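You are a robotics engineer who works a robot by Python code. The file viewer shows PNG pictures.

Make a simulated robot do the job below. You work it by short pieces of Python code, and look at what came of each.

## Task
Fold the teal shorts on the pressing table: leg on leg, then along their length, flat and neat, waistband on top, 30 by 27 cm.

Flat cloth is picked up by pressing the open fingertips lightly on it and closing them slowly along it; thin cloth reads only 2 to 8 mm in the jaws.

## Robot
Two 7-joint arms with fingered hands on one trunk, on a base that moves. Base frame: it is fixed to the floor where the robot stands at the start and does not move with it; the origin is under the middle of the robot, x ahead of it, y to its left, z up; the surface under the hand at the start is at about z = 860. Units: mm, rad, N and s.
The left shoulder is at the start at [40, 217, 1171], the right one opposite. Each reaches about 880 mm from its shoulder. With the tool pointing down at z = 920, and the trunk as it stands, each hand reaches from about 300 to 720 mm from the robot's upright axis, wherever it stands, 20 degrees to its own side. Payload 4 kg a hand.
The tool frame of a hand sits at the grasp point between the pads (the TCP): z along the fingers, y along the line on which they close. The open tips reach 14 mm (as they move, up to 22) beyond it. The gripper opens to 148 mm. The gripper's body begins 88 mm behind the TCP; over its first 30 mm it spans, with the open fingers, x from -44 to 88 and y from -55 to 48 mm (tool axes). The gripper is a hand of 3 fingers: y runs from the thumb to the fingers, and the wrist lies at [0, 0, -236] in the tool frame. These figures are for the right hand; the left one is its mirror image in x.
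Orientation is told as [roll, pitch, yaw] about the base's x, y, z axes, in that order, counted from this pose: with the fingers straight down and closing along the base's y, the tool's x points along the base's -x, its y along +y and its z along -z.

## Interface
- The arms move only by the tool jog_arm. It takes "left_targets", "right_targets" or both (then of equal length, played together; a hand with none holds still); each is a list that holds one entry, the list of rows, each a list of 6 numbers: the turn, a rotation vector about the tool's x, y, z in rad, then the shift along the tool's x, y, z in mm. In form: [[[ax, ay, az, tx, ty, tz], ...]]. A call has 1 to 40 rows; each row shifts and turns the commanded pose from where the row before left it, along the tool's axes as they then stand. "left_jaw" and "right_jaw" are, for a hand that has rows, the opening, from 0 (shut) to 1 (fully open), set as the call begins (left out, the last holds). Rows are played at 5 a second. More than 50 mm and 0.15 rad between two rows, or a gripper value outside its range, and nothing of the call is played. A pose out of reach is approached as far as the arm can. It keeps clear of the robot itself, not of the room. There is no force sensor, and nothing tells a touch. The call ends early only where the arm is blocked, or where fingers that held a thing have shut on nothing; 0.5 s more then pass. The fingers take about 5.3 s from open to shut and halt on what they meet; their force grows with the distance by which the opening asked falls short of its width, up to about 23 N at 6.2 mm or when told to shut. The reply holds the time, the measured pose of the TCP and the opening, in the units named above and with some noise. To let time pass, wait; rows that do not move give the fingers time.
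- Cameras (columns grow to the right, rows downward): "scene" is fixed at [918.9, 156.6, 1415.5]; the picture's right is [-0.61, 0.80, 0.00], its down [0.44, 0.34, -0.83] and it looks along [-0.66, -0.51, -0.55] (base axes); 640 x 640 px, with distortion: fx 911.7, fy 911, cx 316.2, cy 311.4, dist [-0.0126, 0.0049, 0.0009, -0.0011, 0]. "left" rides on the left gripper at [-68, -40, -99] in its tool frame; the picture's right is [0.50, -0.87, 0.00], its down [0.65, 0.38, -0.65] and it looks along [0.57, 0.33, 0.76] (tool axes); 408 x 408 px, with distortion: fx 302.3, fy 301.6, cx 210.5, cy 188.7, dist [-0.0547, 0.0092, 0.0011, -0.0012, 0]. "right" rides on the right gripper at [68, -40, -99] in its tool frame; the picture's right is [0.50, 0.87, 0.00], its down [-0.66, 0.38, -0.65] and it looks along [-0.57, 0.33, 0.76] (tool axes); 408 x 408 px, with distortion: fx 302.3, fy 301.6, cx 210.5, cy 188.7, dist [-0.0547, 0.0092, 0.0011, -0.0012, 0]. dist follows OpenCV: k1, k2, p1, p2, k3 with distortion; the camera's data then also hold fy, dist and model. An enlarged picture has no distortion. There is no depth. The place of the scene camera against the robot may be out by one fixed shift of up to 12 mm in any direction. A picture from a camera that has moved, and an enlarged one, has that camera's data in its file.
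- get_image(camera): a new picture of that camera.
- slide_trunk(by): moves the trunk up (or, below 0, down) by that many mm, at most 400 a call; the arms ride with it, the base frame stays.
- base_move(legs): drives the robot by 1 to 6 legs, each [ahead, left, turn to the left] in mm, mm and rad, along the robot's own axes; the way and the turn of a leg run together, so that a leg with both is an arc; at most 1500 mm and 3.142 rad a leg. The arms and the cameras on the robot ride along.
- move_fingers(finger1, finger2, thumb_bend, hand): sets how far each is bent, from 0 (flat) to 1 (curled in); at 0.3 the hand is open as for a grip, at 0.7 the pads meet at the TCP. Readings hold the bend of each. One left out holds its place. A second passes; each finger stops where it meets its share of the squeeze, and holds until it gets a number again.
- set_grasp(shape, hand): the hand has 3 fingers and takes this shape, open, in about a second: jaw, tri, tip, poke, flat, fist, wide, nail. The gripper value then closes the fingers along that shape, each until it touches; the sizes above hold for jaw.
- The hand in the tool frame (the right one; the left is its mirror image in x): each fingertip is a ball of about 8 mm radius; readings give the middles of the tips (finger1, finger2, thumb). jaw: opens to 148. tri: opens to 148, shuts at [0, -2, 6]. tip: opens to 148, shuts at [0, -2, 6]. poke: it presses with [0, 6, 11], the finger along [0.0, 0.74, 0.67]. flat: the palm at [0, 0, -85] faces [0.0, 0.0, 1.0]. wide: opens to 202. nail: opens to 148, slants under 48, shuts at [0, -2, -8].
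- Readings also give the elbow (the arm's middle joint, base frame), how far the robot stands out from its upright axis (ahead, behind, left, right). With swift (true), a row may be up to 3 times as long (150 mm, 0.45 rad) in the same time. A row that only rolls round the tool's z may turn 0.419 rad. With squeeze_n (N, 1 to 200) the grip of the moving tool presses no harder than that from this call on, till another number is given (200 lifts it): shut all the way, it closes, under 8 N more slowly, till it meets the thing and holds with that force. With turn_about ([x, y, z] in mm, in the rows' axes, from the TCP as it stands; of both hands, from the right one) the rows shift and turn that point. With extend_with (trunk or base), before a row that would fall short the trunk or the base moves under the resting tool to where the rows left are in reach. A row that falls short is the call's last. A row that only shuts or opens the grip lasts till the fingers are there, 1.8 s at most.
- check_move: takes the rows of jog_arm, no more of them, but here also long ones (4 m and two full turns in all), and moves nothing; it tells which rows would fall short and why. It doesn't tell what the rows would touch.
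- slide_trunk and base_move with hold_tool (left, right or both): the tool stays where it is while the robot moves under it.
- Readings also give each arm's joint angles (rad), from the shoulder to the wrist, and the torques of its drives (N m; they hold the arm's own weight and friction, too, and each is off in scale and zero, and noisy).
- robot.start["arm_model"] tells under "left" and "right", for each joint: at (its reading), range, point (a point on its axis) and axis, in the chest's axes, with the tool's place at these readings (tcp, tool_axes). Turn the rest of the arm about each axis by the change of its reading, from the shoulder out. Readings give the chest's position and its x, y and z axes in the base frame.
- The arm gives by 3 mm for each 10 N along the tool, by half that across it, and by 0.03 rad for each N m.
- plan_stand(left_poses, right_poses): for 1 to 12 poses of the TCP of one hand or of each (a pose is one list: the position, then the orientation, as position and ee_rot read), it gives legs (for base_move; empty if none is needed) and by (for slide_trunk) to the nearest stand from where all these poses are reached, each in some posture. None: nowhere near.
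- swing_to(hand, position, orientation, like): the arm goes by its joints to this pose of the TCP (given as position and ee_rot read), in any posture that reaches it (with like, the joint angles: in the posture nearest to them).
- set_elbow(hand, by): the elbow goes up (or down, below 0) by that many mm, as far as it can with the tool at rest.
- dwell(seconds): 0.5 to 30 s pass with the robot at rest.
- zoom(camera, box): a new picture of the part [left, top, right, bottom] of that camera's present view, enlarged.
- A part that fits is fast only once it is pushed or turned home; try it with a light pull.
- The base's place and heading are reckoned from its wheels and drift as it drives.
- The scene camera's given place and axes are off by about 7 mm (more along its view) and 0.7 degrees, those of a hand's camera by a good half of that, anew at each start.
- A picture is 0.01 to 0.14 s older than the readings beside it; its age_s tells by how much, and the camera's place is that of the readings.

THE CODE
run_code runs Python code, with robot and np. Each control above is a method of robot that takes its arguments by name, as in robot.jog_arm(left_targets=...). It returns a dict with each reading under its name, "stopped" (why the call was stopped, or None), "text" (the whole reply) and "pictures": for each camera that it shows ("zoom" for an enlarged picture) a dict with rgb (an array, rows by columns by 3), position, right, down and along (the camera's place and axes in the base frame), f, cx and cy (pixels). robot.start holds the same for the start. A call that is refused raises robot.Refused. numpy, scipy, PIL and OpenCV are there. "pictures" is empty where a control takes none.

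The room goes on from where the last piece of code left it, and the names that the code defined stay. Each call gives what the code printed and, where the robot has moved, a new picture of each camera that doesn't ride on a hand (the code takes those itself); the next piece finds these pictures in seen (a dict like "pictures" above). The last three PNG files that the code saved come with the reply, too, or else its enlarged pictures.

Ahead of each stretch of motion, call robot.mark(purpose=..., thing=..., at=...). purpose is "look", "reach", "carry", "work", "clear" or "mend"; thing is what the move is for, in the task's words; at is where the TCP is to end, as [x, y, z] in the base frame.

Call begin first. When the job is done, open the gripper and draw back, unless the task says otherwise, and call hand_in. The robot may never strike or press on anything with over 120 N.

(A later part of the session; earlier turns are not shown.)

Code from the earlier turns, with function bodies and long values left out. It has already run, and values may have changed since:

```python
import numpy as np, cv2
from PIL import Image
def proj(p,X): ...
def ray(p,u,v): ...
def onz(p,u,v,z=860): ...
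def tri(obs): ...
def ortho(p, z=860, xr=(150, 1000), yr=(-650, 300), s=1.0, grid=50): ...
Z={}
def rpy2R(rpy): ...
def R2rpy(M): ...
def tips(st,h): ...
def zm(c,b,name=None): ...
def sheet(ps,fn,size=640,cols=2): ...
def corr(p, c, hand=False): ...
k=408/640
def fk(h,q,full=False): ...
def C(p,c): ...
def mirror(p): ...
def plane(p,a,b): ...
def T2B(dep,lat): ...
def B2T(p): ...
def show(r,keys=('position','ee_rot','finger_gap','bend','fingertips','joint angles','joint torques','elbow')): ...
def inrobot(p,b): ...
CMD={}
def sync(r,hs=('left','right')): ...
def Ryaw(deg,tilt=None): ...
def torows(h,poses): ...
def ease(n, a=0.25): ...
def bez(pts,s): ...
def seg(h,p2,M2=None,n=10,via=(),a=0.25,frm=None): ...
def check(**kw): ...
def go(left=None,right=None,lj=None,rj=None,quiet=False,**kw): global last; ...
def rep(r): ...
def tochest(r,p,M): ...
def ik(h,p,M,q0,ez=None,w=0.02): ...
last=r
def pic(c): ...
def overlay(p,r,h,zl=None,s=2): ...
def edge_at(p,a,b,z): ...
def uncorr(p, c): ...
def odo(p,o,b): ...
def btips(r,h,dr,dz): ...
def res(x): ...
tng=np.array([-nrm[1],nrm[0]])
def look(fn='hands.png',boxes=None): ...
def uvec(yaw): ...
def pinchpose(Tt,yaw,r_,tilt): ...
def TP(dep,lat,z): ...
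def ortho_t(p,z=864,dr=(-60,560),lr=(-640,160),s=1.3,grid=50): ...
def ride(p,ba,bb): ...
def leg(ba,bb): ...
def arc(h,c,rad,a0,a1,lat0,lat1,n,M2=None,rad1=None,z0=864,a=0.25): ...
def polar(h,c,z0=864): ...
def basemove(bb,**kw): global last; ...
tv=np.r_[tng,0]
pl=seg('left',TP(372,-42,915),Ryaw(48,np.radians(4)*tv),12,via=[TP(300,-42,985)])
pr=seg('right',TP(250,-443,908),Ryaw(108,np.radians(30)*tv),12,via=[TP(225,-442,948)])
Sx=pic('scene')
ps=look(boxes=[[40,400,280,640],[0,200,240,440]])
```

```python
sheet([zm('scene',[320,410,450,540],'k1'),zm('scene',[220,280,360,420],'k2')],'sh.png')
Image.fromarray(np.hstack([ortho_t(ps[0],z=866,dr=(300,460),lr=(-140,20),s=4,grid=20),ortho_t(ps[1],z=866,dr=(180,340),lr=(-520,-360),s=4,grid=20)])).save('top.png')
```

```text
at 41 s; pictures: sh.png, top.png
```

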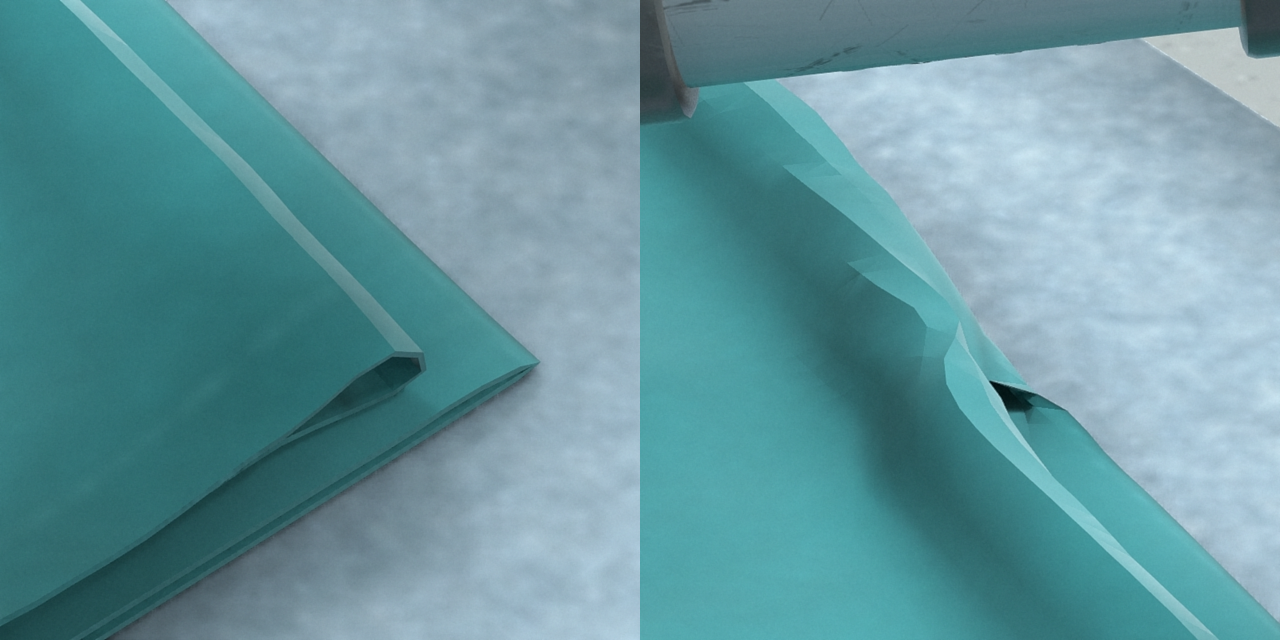

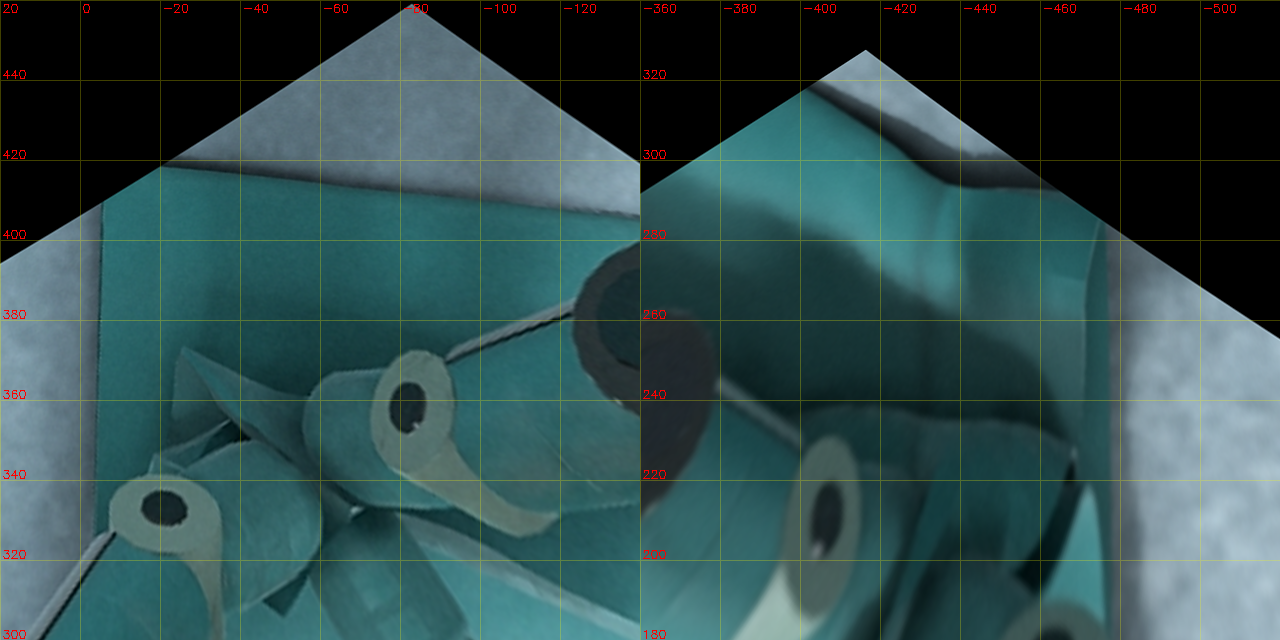

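```python
print('corner now',B2T(onz(C(Z['k1'],'scene'),422,365,871)),B2T(onz(C(Z['k1'],'scene'),538,363,864)))
pl=seg('left',TP(145,-38,1086),Ryaw(48),13,via=[TP(262,-40,1000)])
pr=seg('right',TP(178,-439,987),Ryaw(108,np.radians(15)*tv),13,via=[TP(218,-441,948)])
print(check(left=pl,right=pr))
robot.mark(purpose='mend',thing='teal shorts, re-lay the top leg',at=pl[-1][0].tolist())
r=go(pl,pr)
Sx=pic('scene'); Image.fromarray(ortho_t(Sx)).save('top.png')
ps=look(boxes=[[300,370,480,550],[60,130,340,410]])
```

```text
corner now [157.821  -7.67 ] [136.889  -0.168]
every row is in reach
left fingertips at the last pose, as now bent (base frame): [[414.0, -127.0, 1085.0], [404.0, -140.0, 1085.0], [420.0, -145.0, 1084.0]]
right fingertips at the last pose, as now bent (base frame): [[352.0, -544.0, 986.0], [348.0, -527.0, 987.0], [362.0, -532.0, 983.0]]
t 44.4 stopped None trunk [-341.0, 164.0]
  left [411.7, -137.3, 1087.4] err [-3.3  0.3  1.4] [ 0.001 -0.001  0.   ] gap 16.8 bend [0.71, 0.71, 0.66] tips [[-9.1, 5.2, 2.1], [6.8, 4.0, 1.9], [0.1, -10.7, 3.4]]
     tipz [1085.3 1085.5 1084. ] q [1.927, 0.602, -1.501, 2.019, -1.895, 2.077, 0.241] tau [16.99, -0.44, 6.84, -2.59, 0.03, 0.22, -0.04] elbow [408.0, 140.0, 1283.0]
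  right [353.0, -535.2, 987.7] err [-1.5  0.2  0.7] [-0.001 -0.002 -0.002] gap 15.6 bend [0.71, 0.71, 0.67] tips [[7.7, 3.9, 1.8], [-9.9, 3.6, 2.8], [0.7, -8.5, 3.1]]
     tipz [985.8 987.1 982.7] q [1.806, 0.846, -1.763, 1.766, -1.923, 2.077, -0.337] tau [16.74, -1.45, 6.51, -0.29, -0.09, 0.03, 0.07] elbow [171.0, -697.0, 1226.0]
at 45 s; pictures: scene, top.png, hands.png
```

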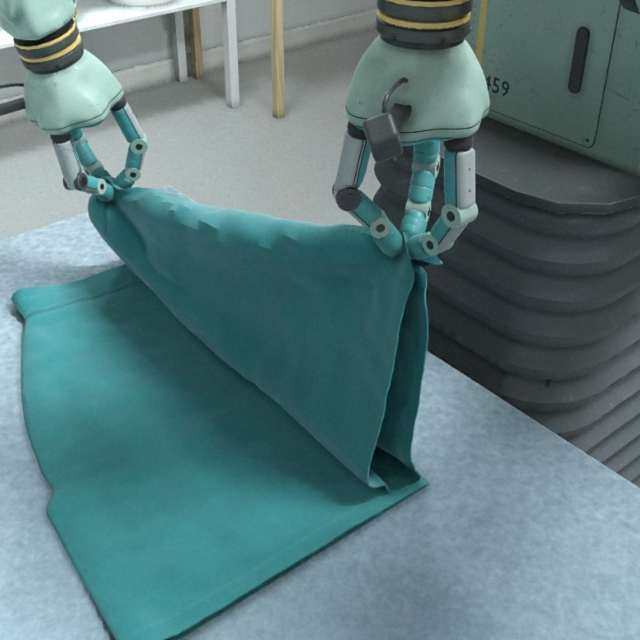

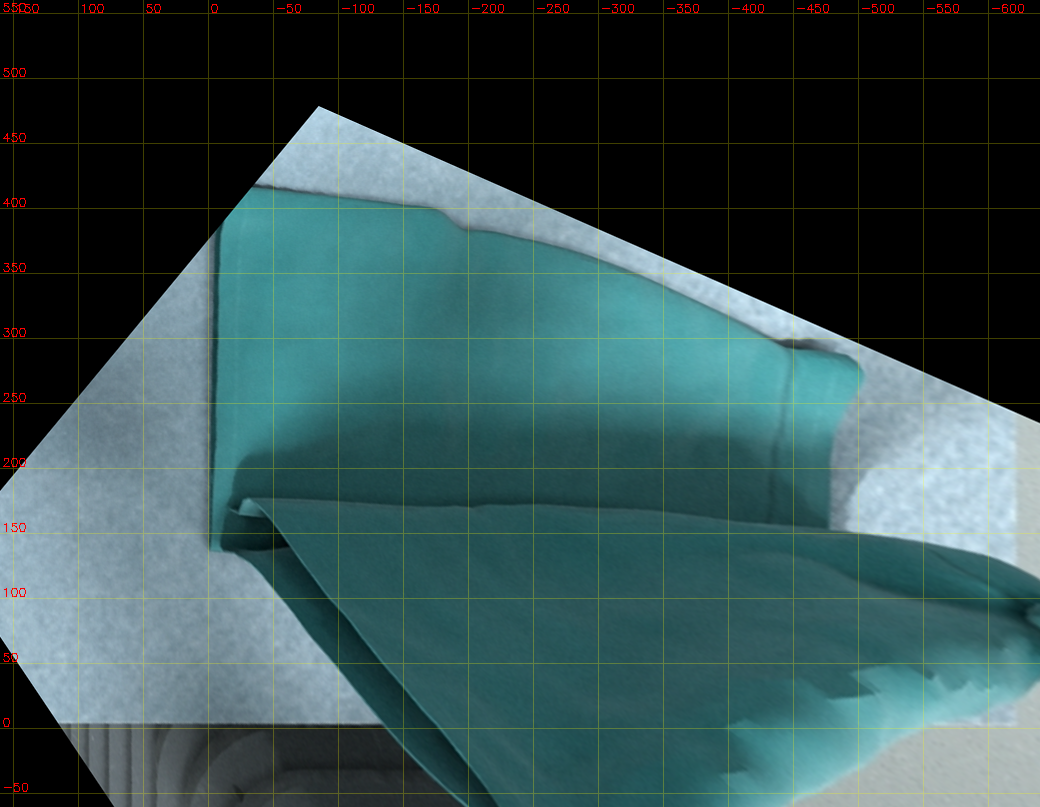

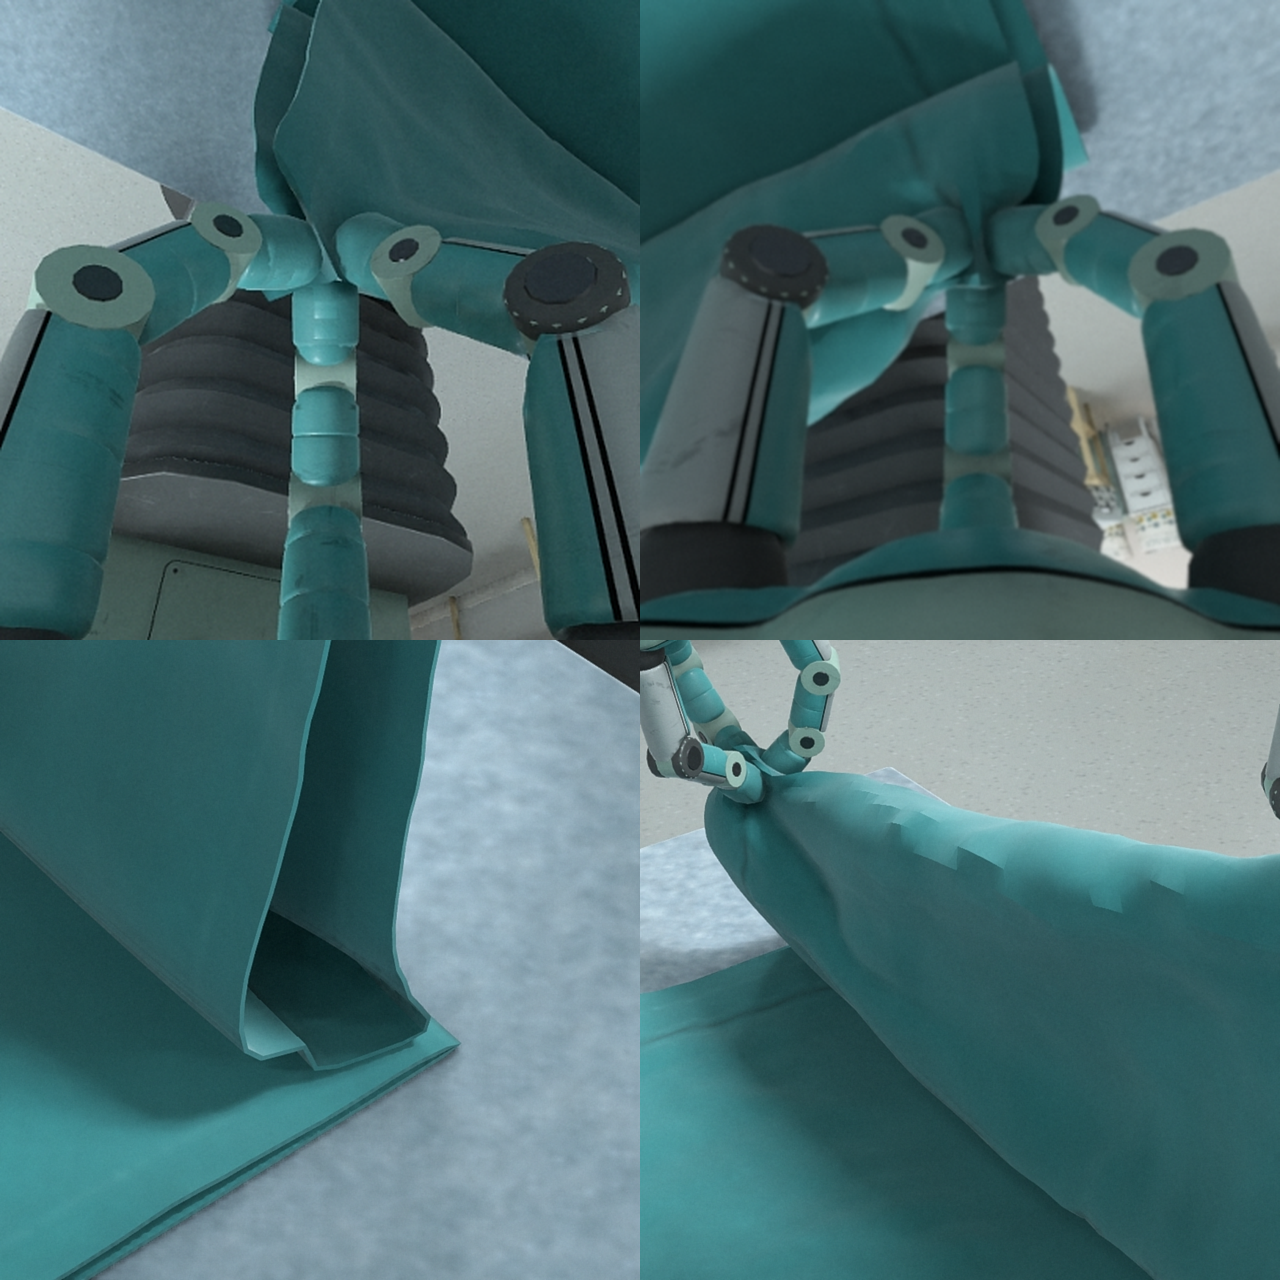

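```python
pl=seg('left',TP(122,-36,1114),Ryaw(48),6,via=[TP(143,-37,1114)])
pr=seg('right',TP(165,-438,1005),Ryaw(108,np.radians(8)*tv),6)
robot.mark(purpose='mend',thing='teal shorts, re-lay the top leg',at=pl[-1][0].tolist())
r=go(pl,pr)
Sx=pic('scene')
ps=look(boxes=[[320,390,480,550],[180,250,440,510]])
```

```text
t 46.7 stopped None trunk [-341.0, 164.0]
  left [389.4, -129.9, 1115.3] err [-3.7  0.5  1.3] [ 0.001 -0.001  0.   ] gap 16.8 bend [0.71, 0.71, 0.66] tips [[-9.1, 5.2, 2.1], [6.8, 4.0, 1.9], [0.1, -10.7, 3.4]]
     tipz [1113.2 1113.4 1111.9] q [1.984, 0.613, -1.457, 2.054, -1.84, 2.124, 0.262] tau [15.56, -0.94, 6.89, -2.56, 0.05, 0.2, 0.06] elbow [400.0, 146.0, 1300.0]
  right [340.6, -531.0, 1005.5] err [-1.4  0.4  0.5] [-0.003 -0.     0.   ] gap 15.6 bend [0.71, 0.71, 0.67] tips [[7.7, 3.9, 1.8], [-9.9, 3.6, 2.8], [0.7, -8.5, 3.1]]
     tipz [1003.6 1003.8 1001.4] q [1.841, 0.913, -1.709, 1.929, -1.96, 2.04, -0.218] tau [15.4, -1.72, 6.05, -0.7, -0.17, 0.17, -0.04] elbow [148.0, -709.0, 1232.0]
at 48 s; pictures: scene, hands.png
```

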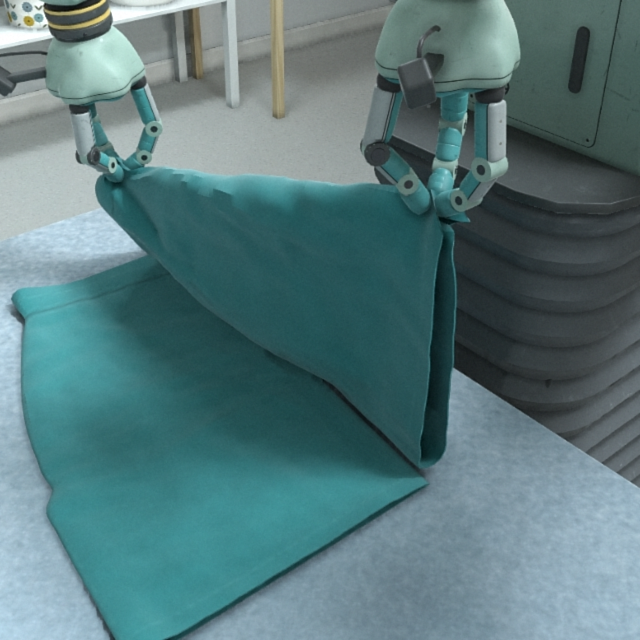

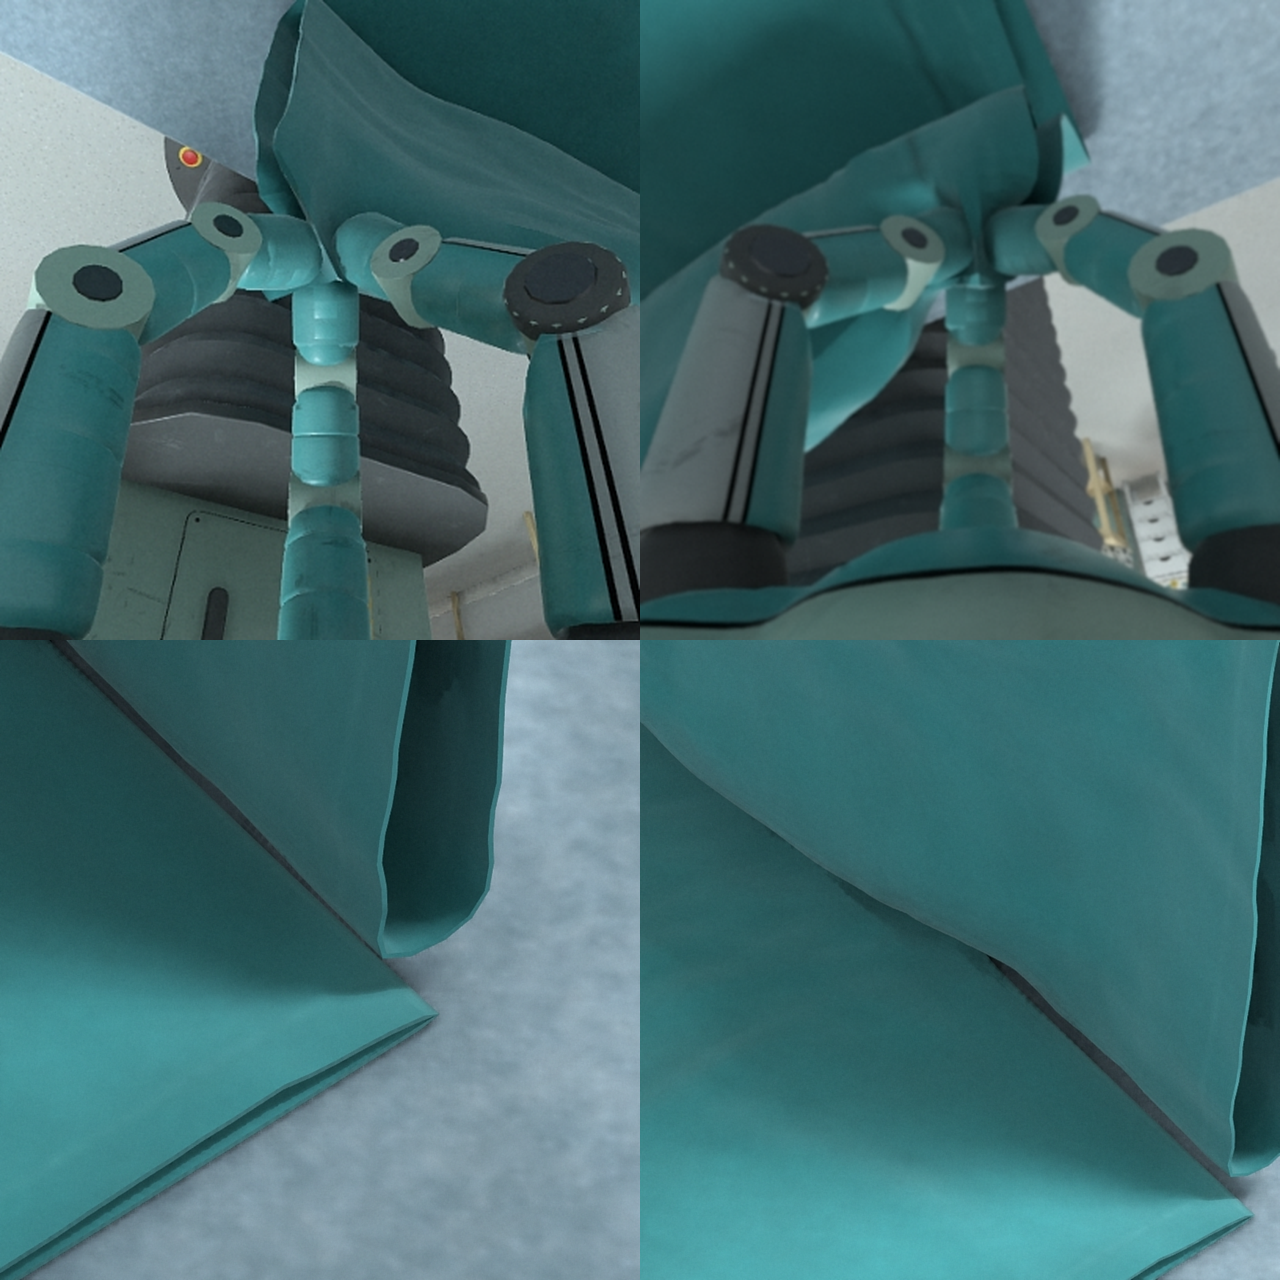

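```python
X,e=tri([(Sx,422,469),(ps[0],308*k,-3*k)]); print(B2T(X),X[2],e)
pl=seg('left',TP(338,-38,920),Ryaw(48,np.radians(5)*tv),18,via=[TP(118,-36,1068),TP(245,-37,1005)])
pr=seg('right',TP(238,-440,908),Ryaw(108,np.radians(30)*tv),18,via=[TP(172,-438,990),TP(210,-439,950)])
print(check(left=pl,right=pr))
robot.mark(purpose='work',thing='teal shorts, lay leg on leg',at=pl[-1][0].tolist())
r=go(pl,pr)
Sx=pic('scene'); Image.fromarray(ortho_t(Sx)).save('top.png')
ps=look(boxes=[[320,410,450,540],[80,400,320,640]])
```

```text
[136.751 -10.896] 872.9572521545825 [0.7092376466897996, 0.7092376466897495]
every row is in reach
left fingertips at the last pose, as now bent (base frame): [[602.0, -172.0, 920.0], [592.0, -185.0, 920.0], [608.0, -190.0, 918.0]]
right fingertips at the last pose, as now bent (base frame): [[410.0, -558.0, 907.0], [405.0, -542.0, 911.0], [419.0, -546.0, 903.0]]
t 52.9 stopped None trunk [-341.0, 164.0]
  left [600.1, -181.7, 921.4] err [-2.7  0.5  1.4] [ 0.    -0.002  0.001] gap 16.8 bend [0.71, 0.71, 0.66] tips [[-9.1, 5.2, 2.1], [6.8, 4.0, 1.9], [0.1, -10.7, 3.4]]
     tipz [919.3 920.1 917.2] q [1.632, 0.325, -1.74, 1.122, -1.977, 1.838, -0.298] tau [22.3, 0.32, 6.53, -1.67, -0.14, -0.08, -0.01] elbow [443.0, 35.0, 1187.0]
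  right [412.2, -550.4, 909.6] err [-0.4 -0.2  1.6] [-0.003 -0.003  0.   ] gap 15.6 bend [0.71, 0.71, 0.67] tips [[7.7, 3.9, 1.8], [-8.5, 3.4, 2.2], [0.7, -8.5, 3.1]]
     tipz [907.7 911.3 903.1] q [1.655, 0.559, -1.948, 1.145, -1.861, 2.171, -0.771] tau [20.07, -0.74, 4.87, -0.56, 0.01, 0.27, 0.05] elbow [255.0, -630.0, 1187.0]
at 53 s; pictures: scene, top.png, hands.png
```

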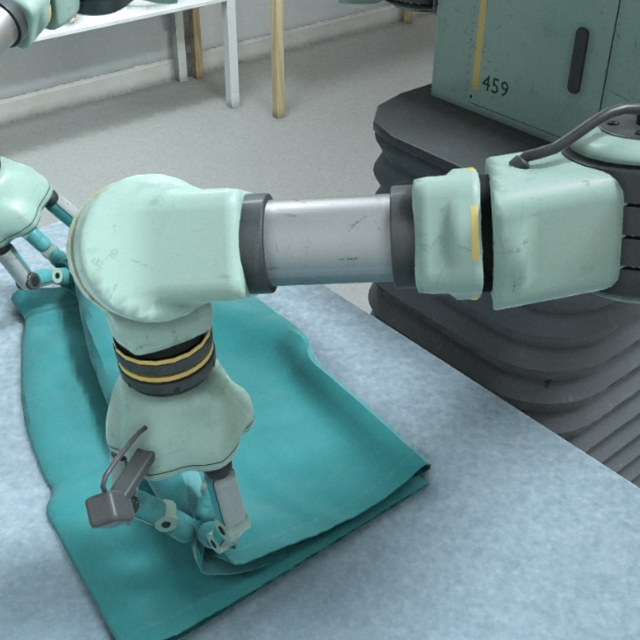

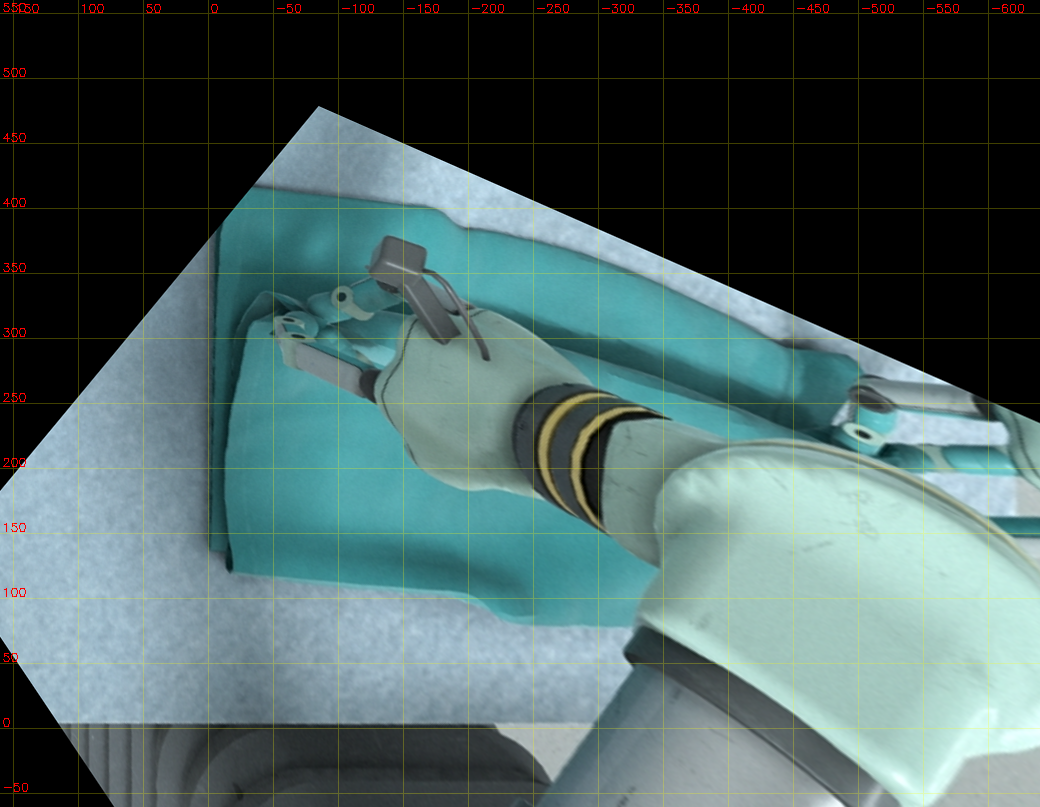

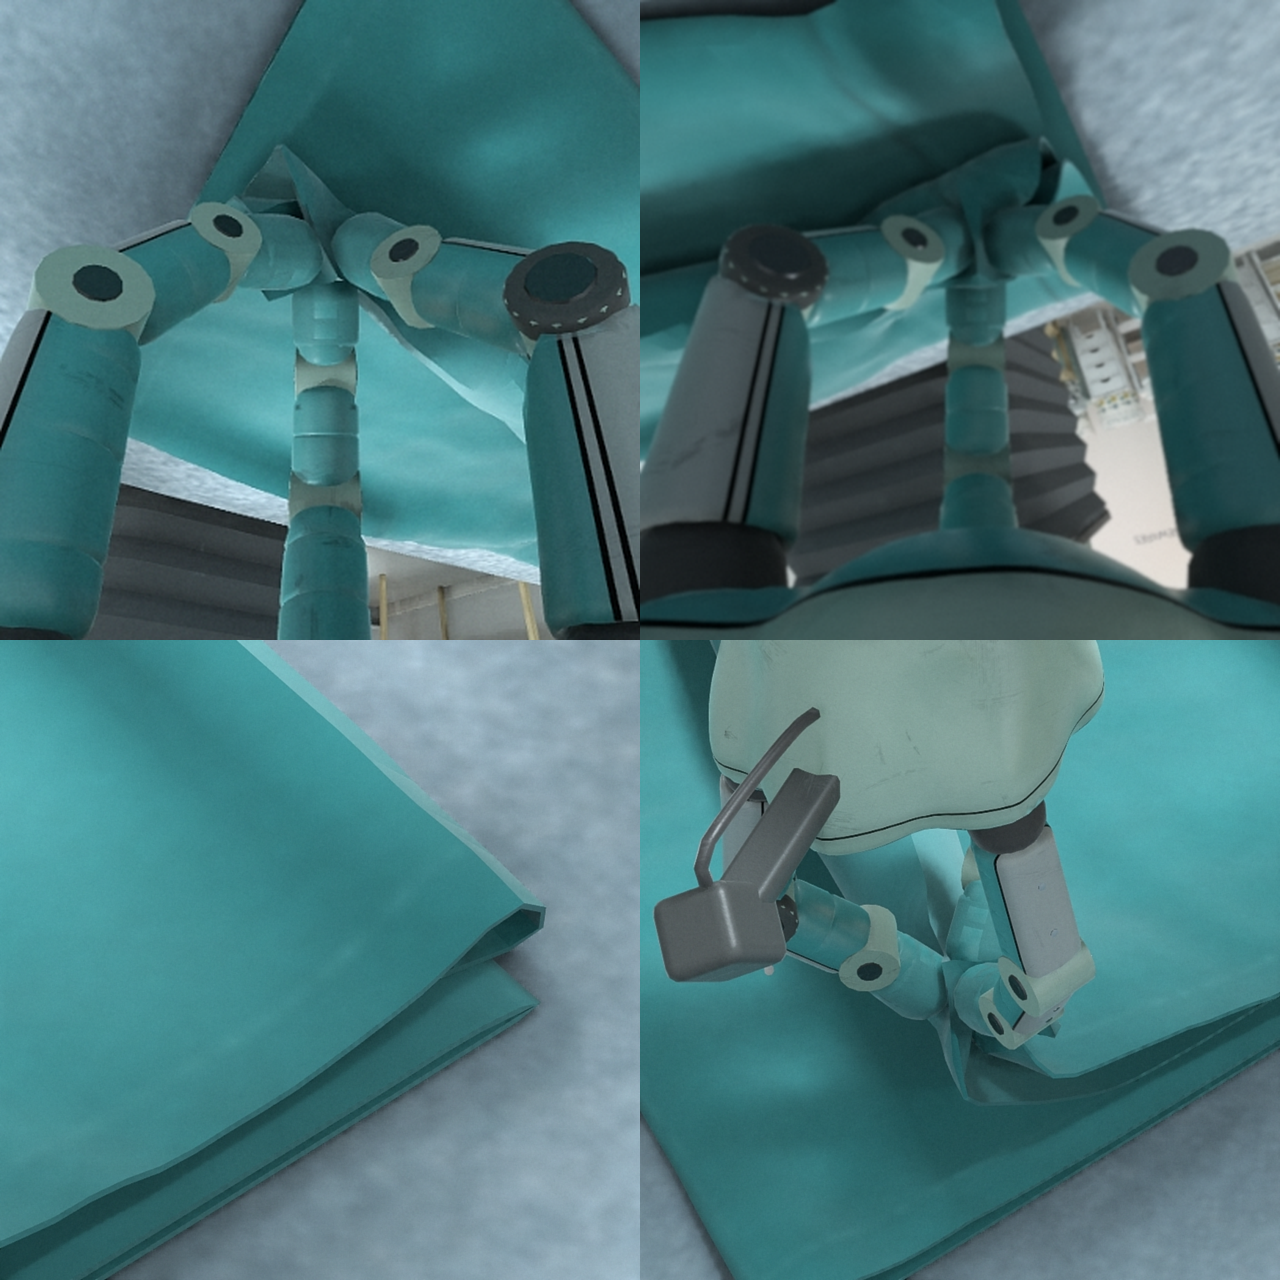

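```python
pl=seg('left',TP(349,-33,897),Ryaw(48,np.radians(4)*tv),4)
pr=seg('right',TP(244,-437,898),Ryaw(108,np.radians(28)*tv),4)
pl2=seg('left',TP(392,-35,897),Ryaw(48,np.radians(-6)*tv),8,frm=pl[-1],via=[TP(349,-33,897)])
pr2=seg('right',TP(285,-437,902),Ryaw(108,np.radians(3)*tv),8,frm=pr[-1],via=[TP(244,-437,902)])
print(check(left=pl+pl2,right=pr+pr2))
robot.mark(purpose='work',thing='teal shorts, lay leg on leg',at=pl[-1][0].tolist())
r=go(pl,pr)
robot.mark(purpose='clear',thing='teal shorts, let go and unroll the edge',at=pl2[-1][0].tolist())
r=go(pl2,pr2,lj=0.39,rj=0.39)
Sx=pic('scene'); Image.fromarray(ortho_t(Sx)).save('top.png')
ps=look(boxes=[[320,410,450,540],[0,400,240,640]])
```

```text
every row is in reach
left fingertips at the last pose, as now bent (base frame): [[655.0, -182.0, 897.0], [645.0, -194.0, 896.0], [661.0, -199.0, 897.0]]
right fingertips at the last pose, as now bent (base frame): [[457.0, -567.0, 901.0], [453.0, -550.0, 901.0], [467.0, -555.0, 900.0]]
t 54.4 stopped None trunk [-341.0, 164.0]
  left [611.3, -179.6, 899.0] err [-3.3  0.3  2. ] [-0.003 -0.001 -0.001] gap 16.8 bend [0.71, 0.71, 0.66] tips [[-9.1, 5.2, 2.1], [6.8, 4.0, 1.9], [0.1, -10.7, 3.4]]
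     tipz [896.9 897.6 895. ] q [1.592, 0.314, -1.74, 1.073, -1.988, 1.789, -0.314] tau [22.5, 1.34, 6.26, -0.95, -0.27, -0.11, 0.02] elbow [443.0, 32.0, 1172.0]
  right [418.9, -548.3, 899.5] err [-0.2  0.4  1.5] [-0.003  0.001  0.   ] gap 15.6 bend [0.71, 0.71, 0.67] tips [[7.7, 3.9, 1.8], [-9.3, 3.3, 2.9], [0.7, -8.5, 3.1]]
     tipz [897.6 900.5 893.2] q [1.634, 0.553, -1.927, 1.143, -1.868, 2.128, -0.738] tau [20.28, -0.57, 5.23, -0.67, 0.07, 0.23, 0.02] elbow [256.0, -629.0, 1180.0]
t 56.6 stopped None trunk [-341.0, 164.0]
  left [652.6, -191.7, 898.7] err [-3.4  0.1  1.7] [ 0.002 -0.001 -0.   ] gap 58.8 bend [0.54, 0.54, 0.54] tips [[-31.7, 18.7, 5.5], [32.3, 17.6, 5.5], [-0.2, -37.1, 5.9]]
     tipz [893.2 890.  896.2] q [1.576, 0.304, -1.712, 1.052, -2.065, 1.641, -0.237] tau [23.57, 0.93, 6.05, -0.8, -0.14, -0.15, 0.09] elbow [443.0, 28.0, 1168.0]
  right [458.3, -558.4, 902.9] err [-0.7 -0.2  0.9] [-0.002 -0.005  0.001] gap 57.6 bend [0.55, 0.54, 0.55] tips [[32.0, 18.0, 5.8], [-31.9, 17.5, 6.0], [0.0, -36.6, 7.1]]
     tipz [897.1 898.4 894.3] q [1.621, 0.73, -1.747, 1.501, -2.039, 1.761, -0.33] tau [18.36, 0.06, 6.57, 0.35, -0.18, -0.15, 0.02] elbow [211.0, -673.0, 1180.0]
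at 57 s; pictures: scene, top.png, hands.png
```

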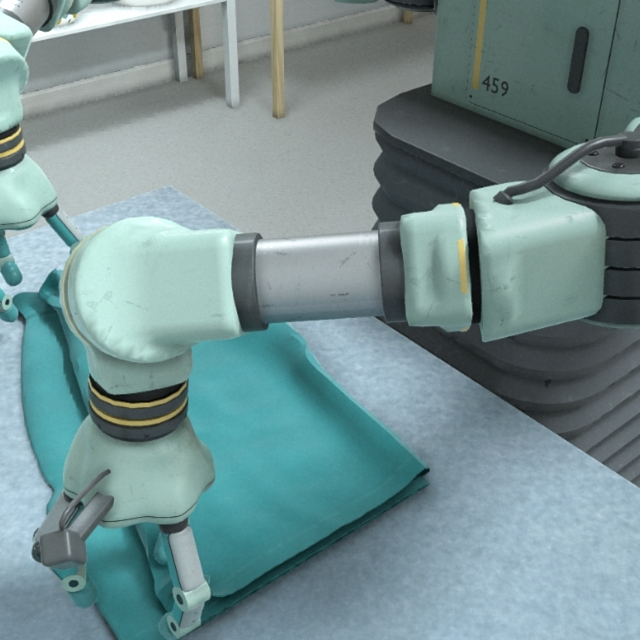

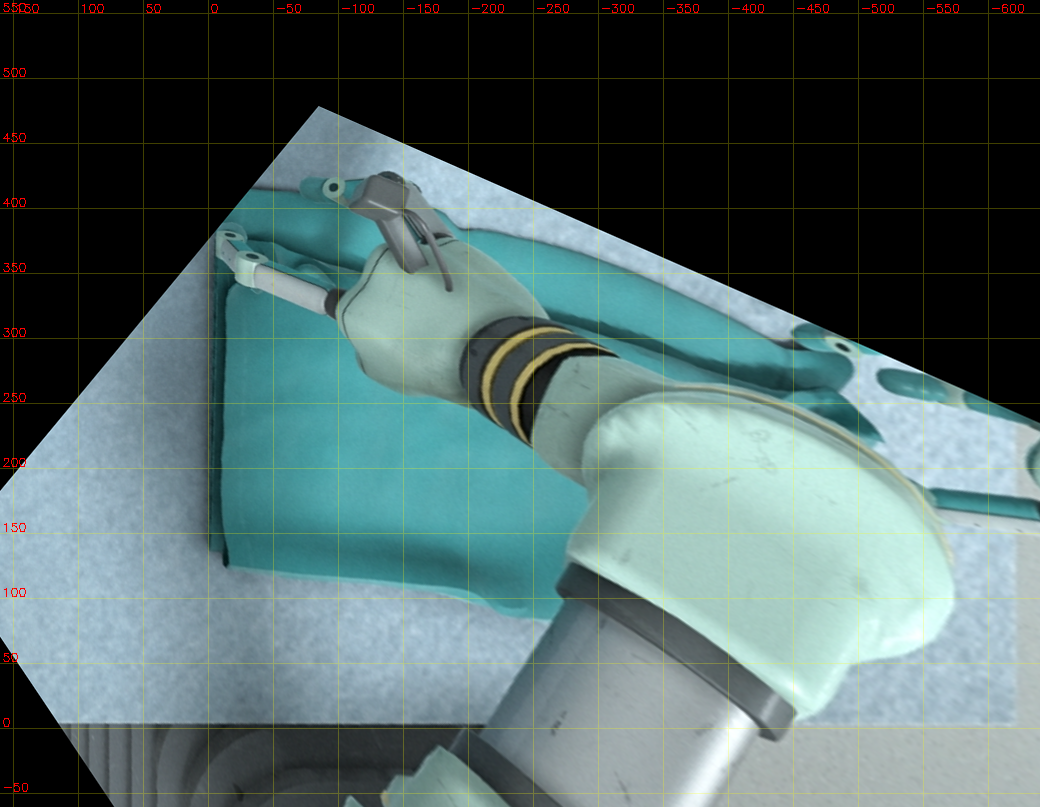

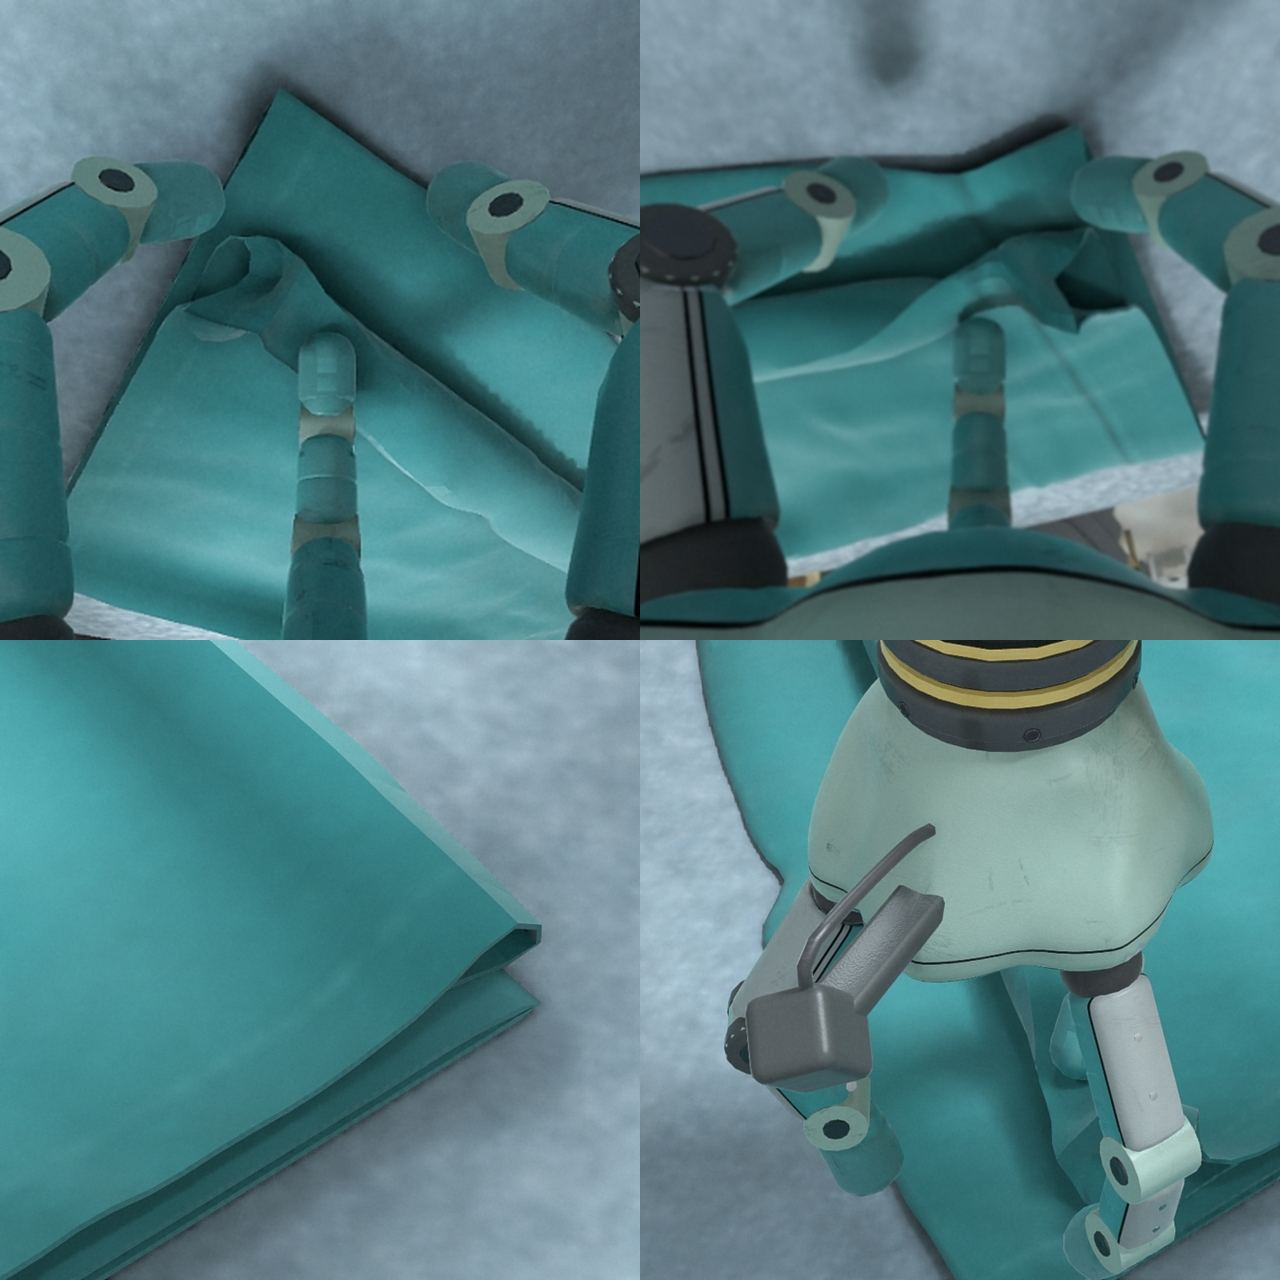

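```python
Lp,Rp=ps[0],ps[1]
a=C(zm('left',[80,110,280,310]),'left'); b=C(zm('right',[130,110,330,310]),'right')
sheet([a,b],'sh.png',816)
Image.fromarray(np.hstack([ortho_t(Lp,z=875,dr=(250,450),lr=(-200,20),s=3.5,grid=20),ortho_t(Rp,z=875,dr=(150,350),lr=(-510,-290),s=3.5,grid=20)])).save('top.png')
for h in CMD: print(h,[(B2T(t).round(0).tolist(),round(t[2])) for t in tips(last,h)])
sheet([zm('scene',[0,250,140,390]),zm('scene',[110,500,250,640])],'sh2.png')
```

```text
left [([388.0, 1.0], 893), ([358.0, -56.0], 890), ([422.0, -53.0], 896)]
right [([285.0, -474.0], 897), ([253.0, -419.0], 898), ([315.0, -418.0], 894)]
at 57 s; pictures: sh.png, top.png, sh2.png
```

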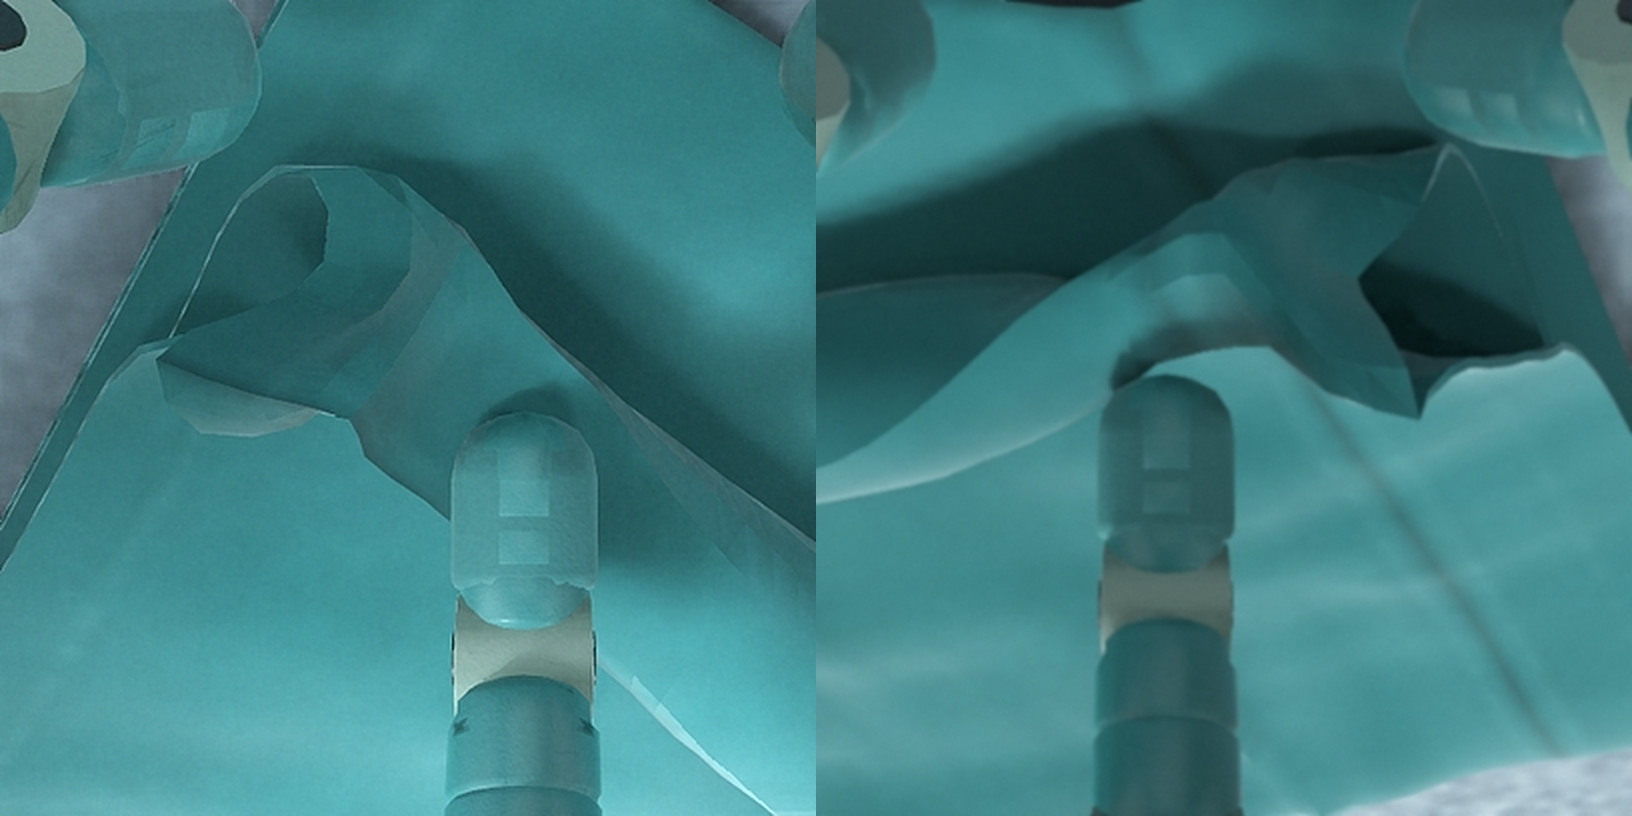

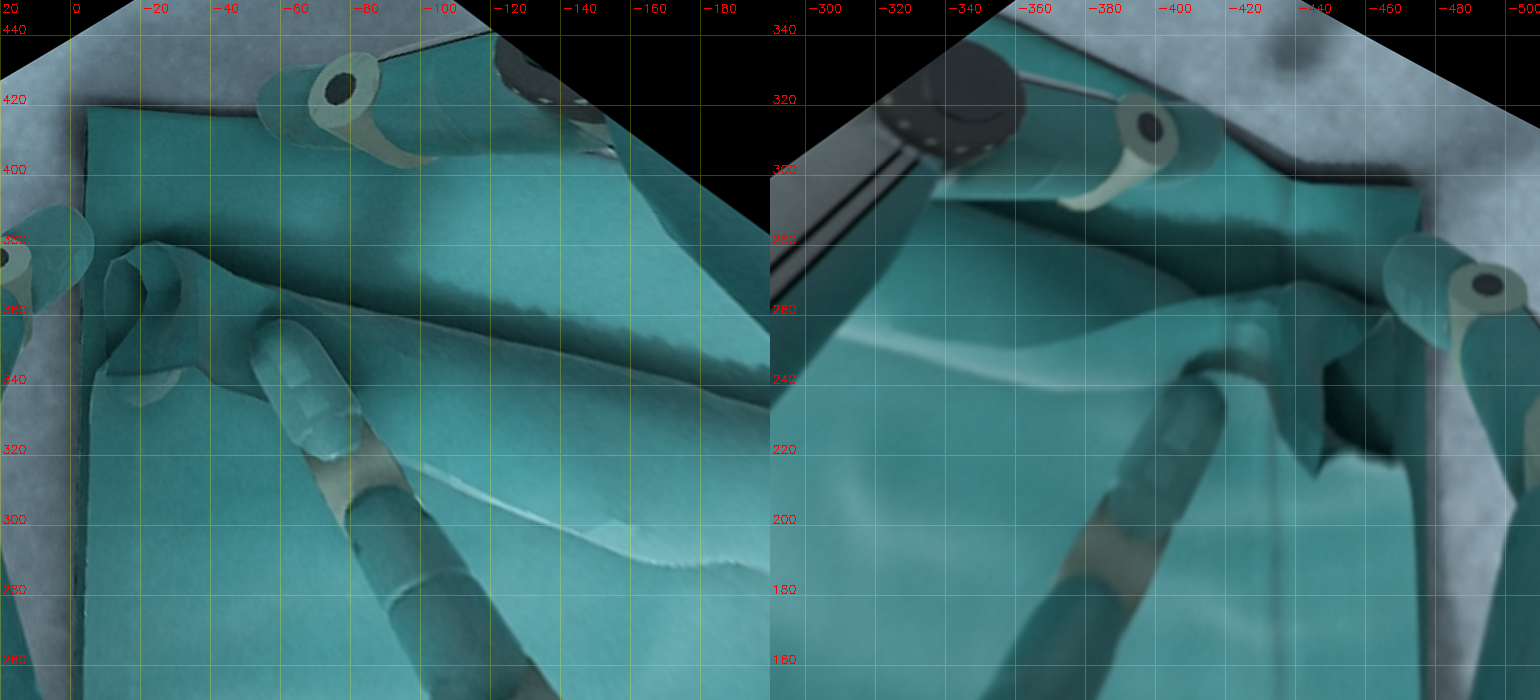

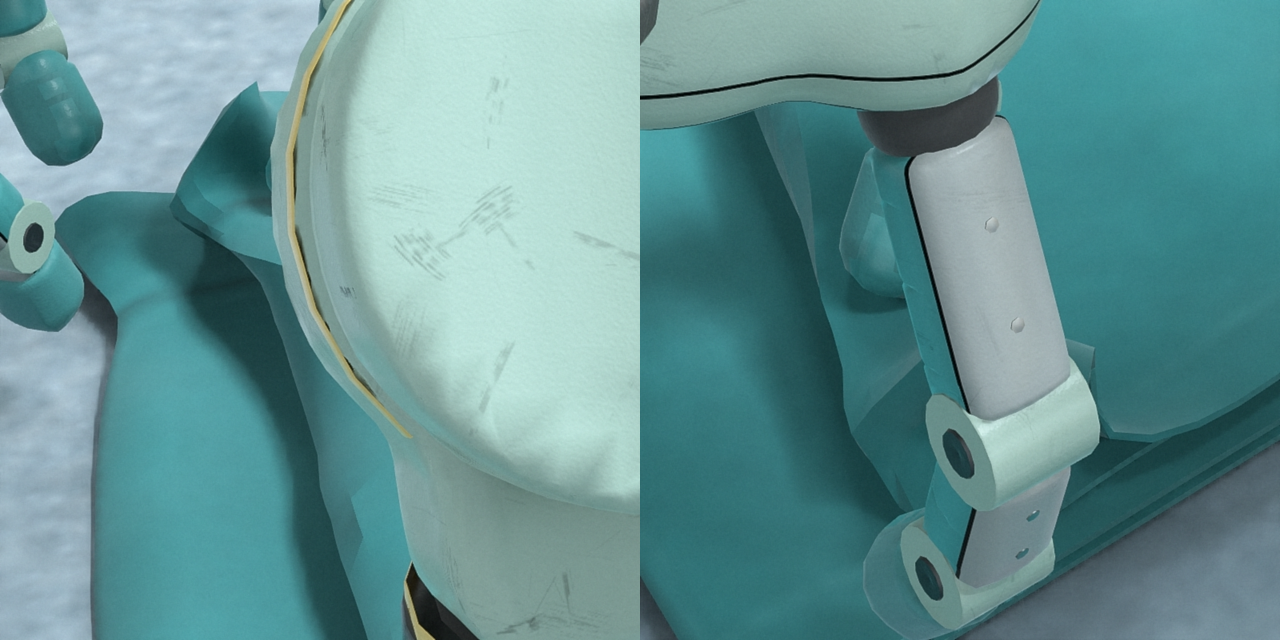

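```python
s1=C(zm('scene',[0,250,140,390]),'scene'); s2=C(zm('scene',[110,500,250,640]),'scene')
def T3(o):
    X,e=tri(o); return B2T(X).round(1),round(X[2],1),np.round(e,1)
print('hem corner',T3([(a,79,179),(s2,455,348)]))
print('hem apex',T3([(a,140,84),(s2,262,512)]))
print('waist corner',T3([(b,302,209),(s1,258,82)]))
print('waist apex',T3([(b,317,73),(s1,172,205)]))
print('bottom corner',B2T(onz(Lp,280*k,88*k,864)),B2T(onz(Rp,437*k,126*k,866)))
```

```text
hem corner (array([351.6, -11. ]), np.float64(893.5), array([5.4, 5.4]))
hem apex (array([385.2, -10.1]), np.float64(891.7), array([0.4, 0.4]))
waist corner (array([ 245.6, -452.2]), np.float64(904.8), array([0.6, 0.6]))
waist apex (array([ 263.5, -466.7]), np.float64(874.3), array([3., 3.]))
bottom corner [417.379  -5.944] [ 291.078 -475.563]
at 57 s; pictures: 191_zoom.png, 192_zoom.png
```

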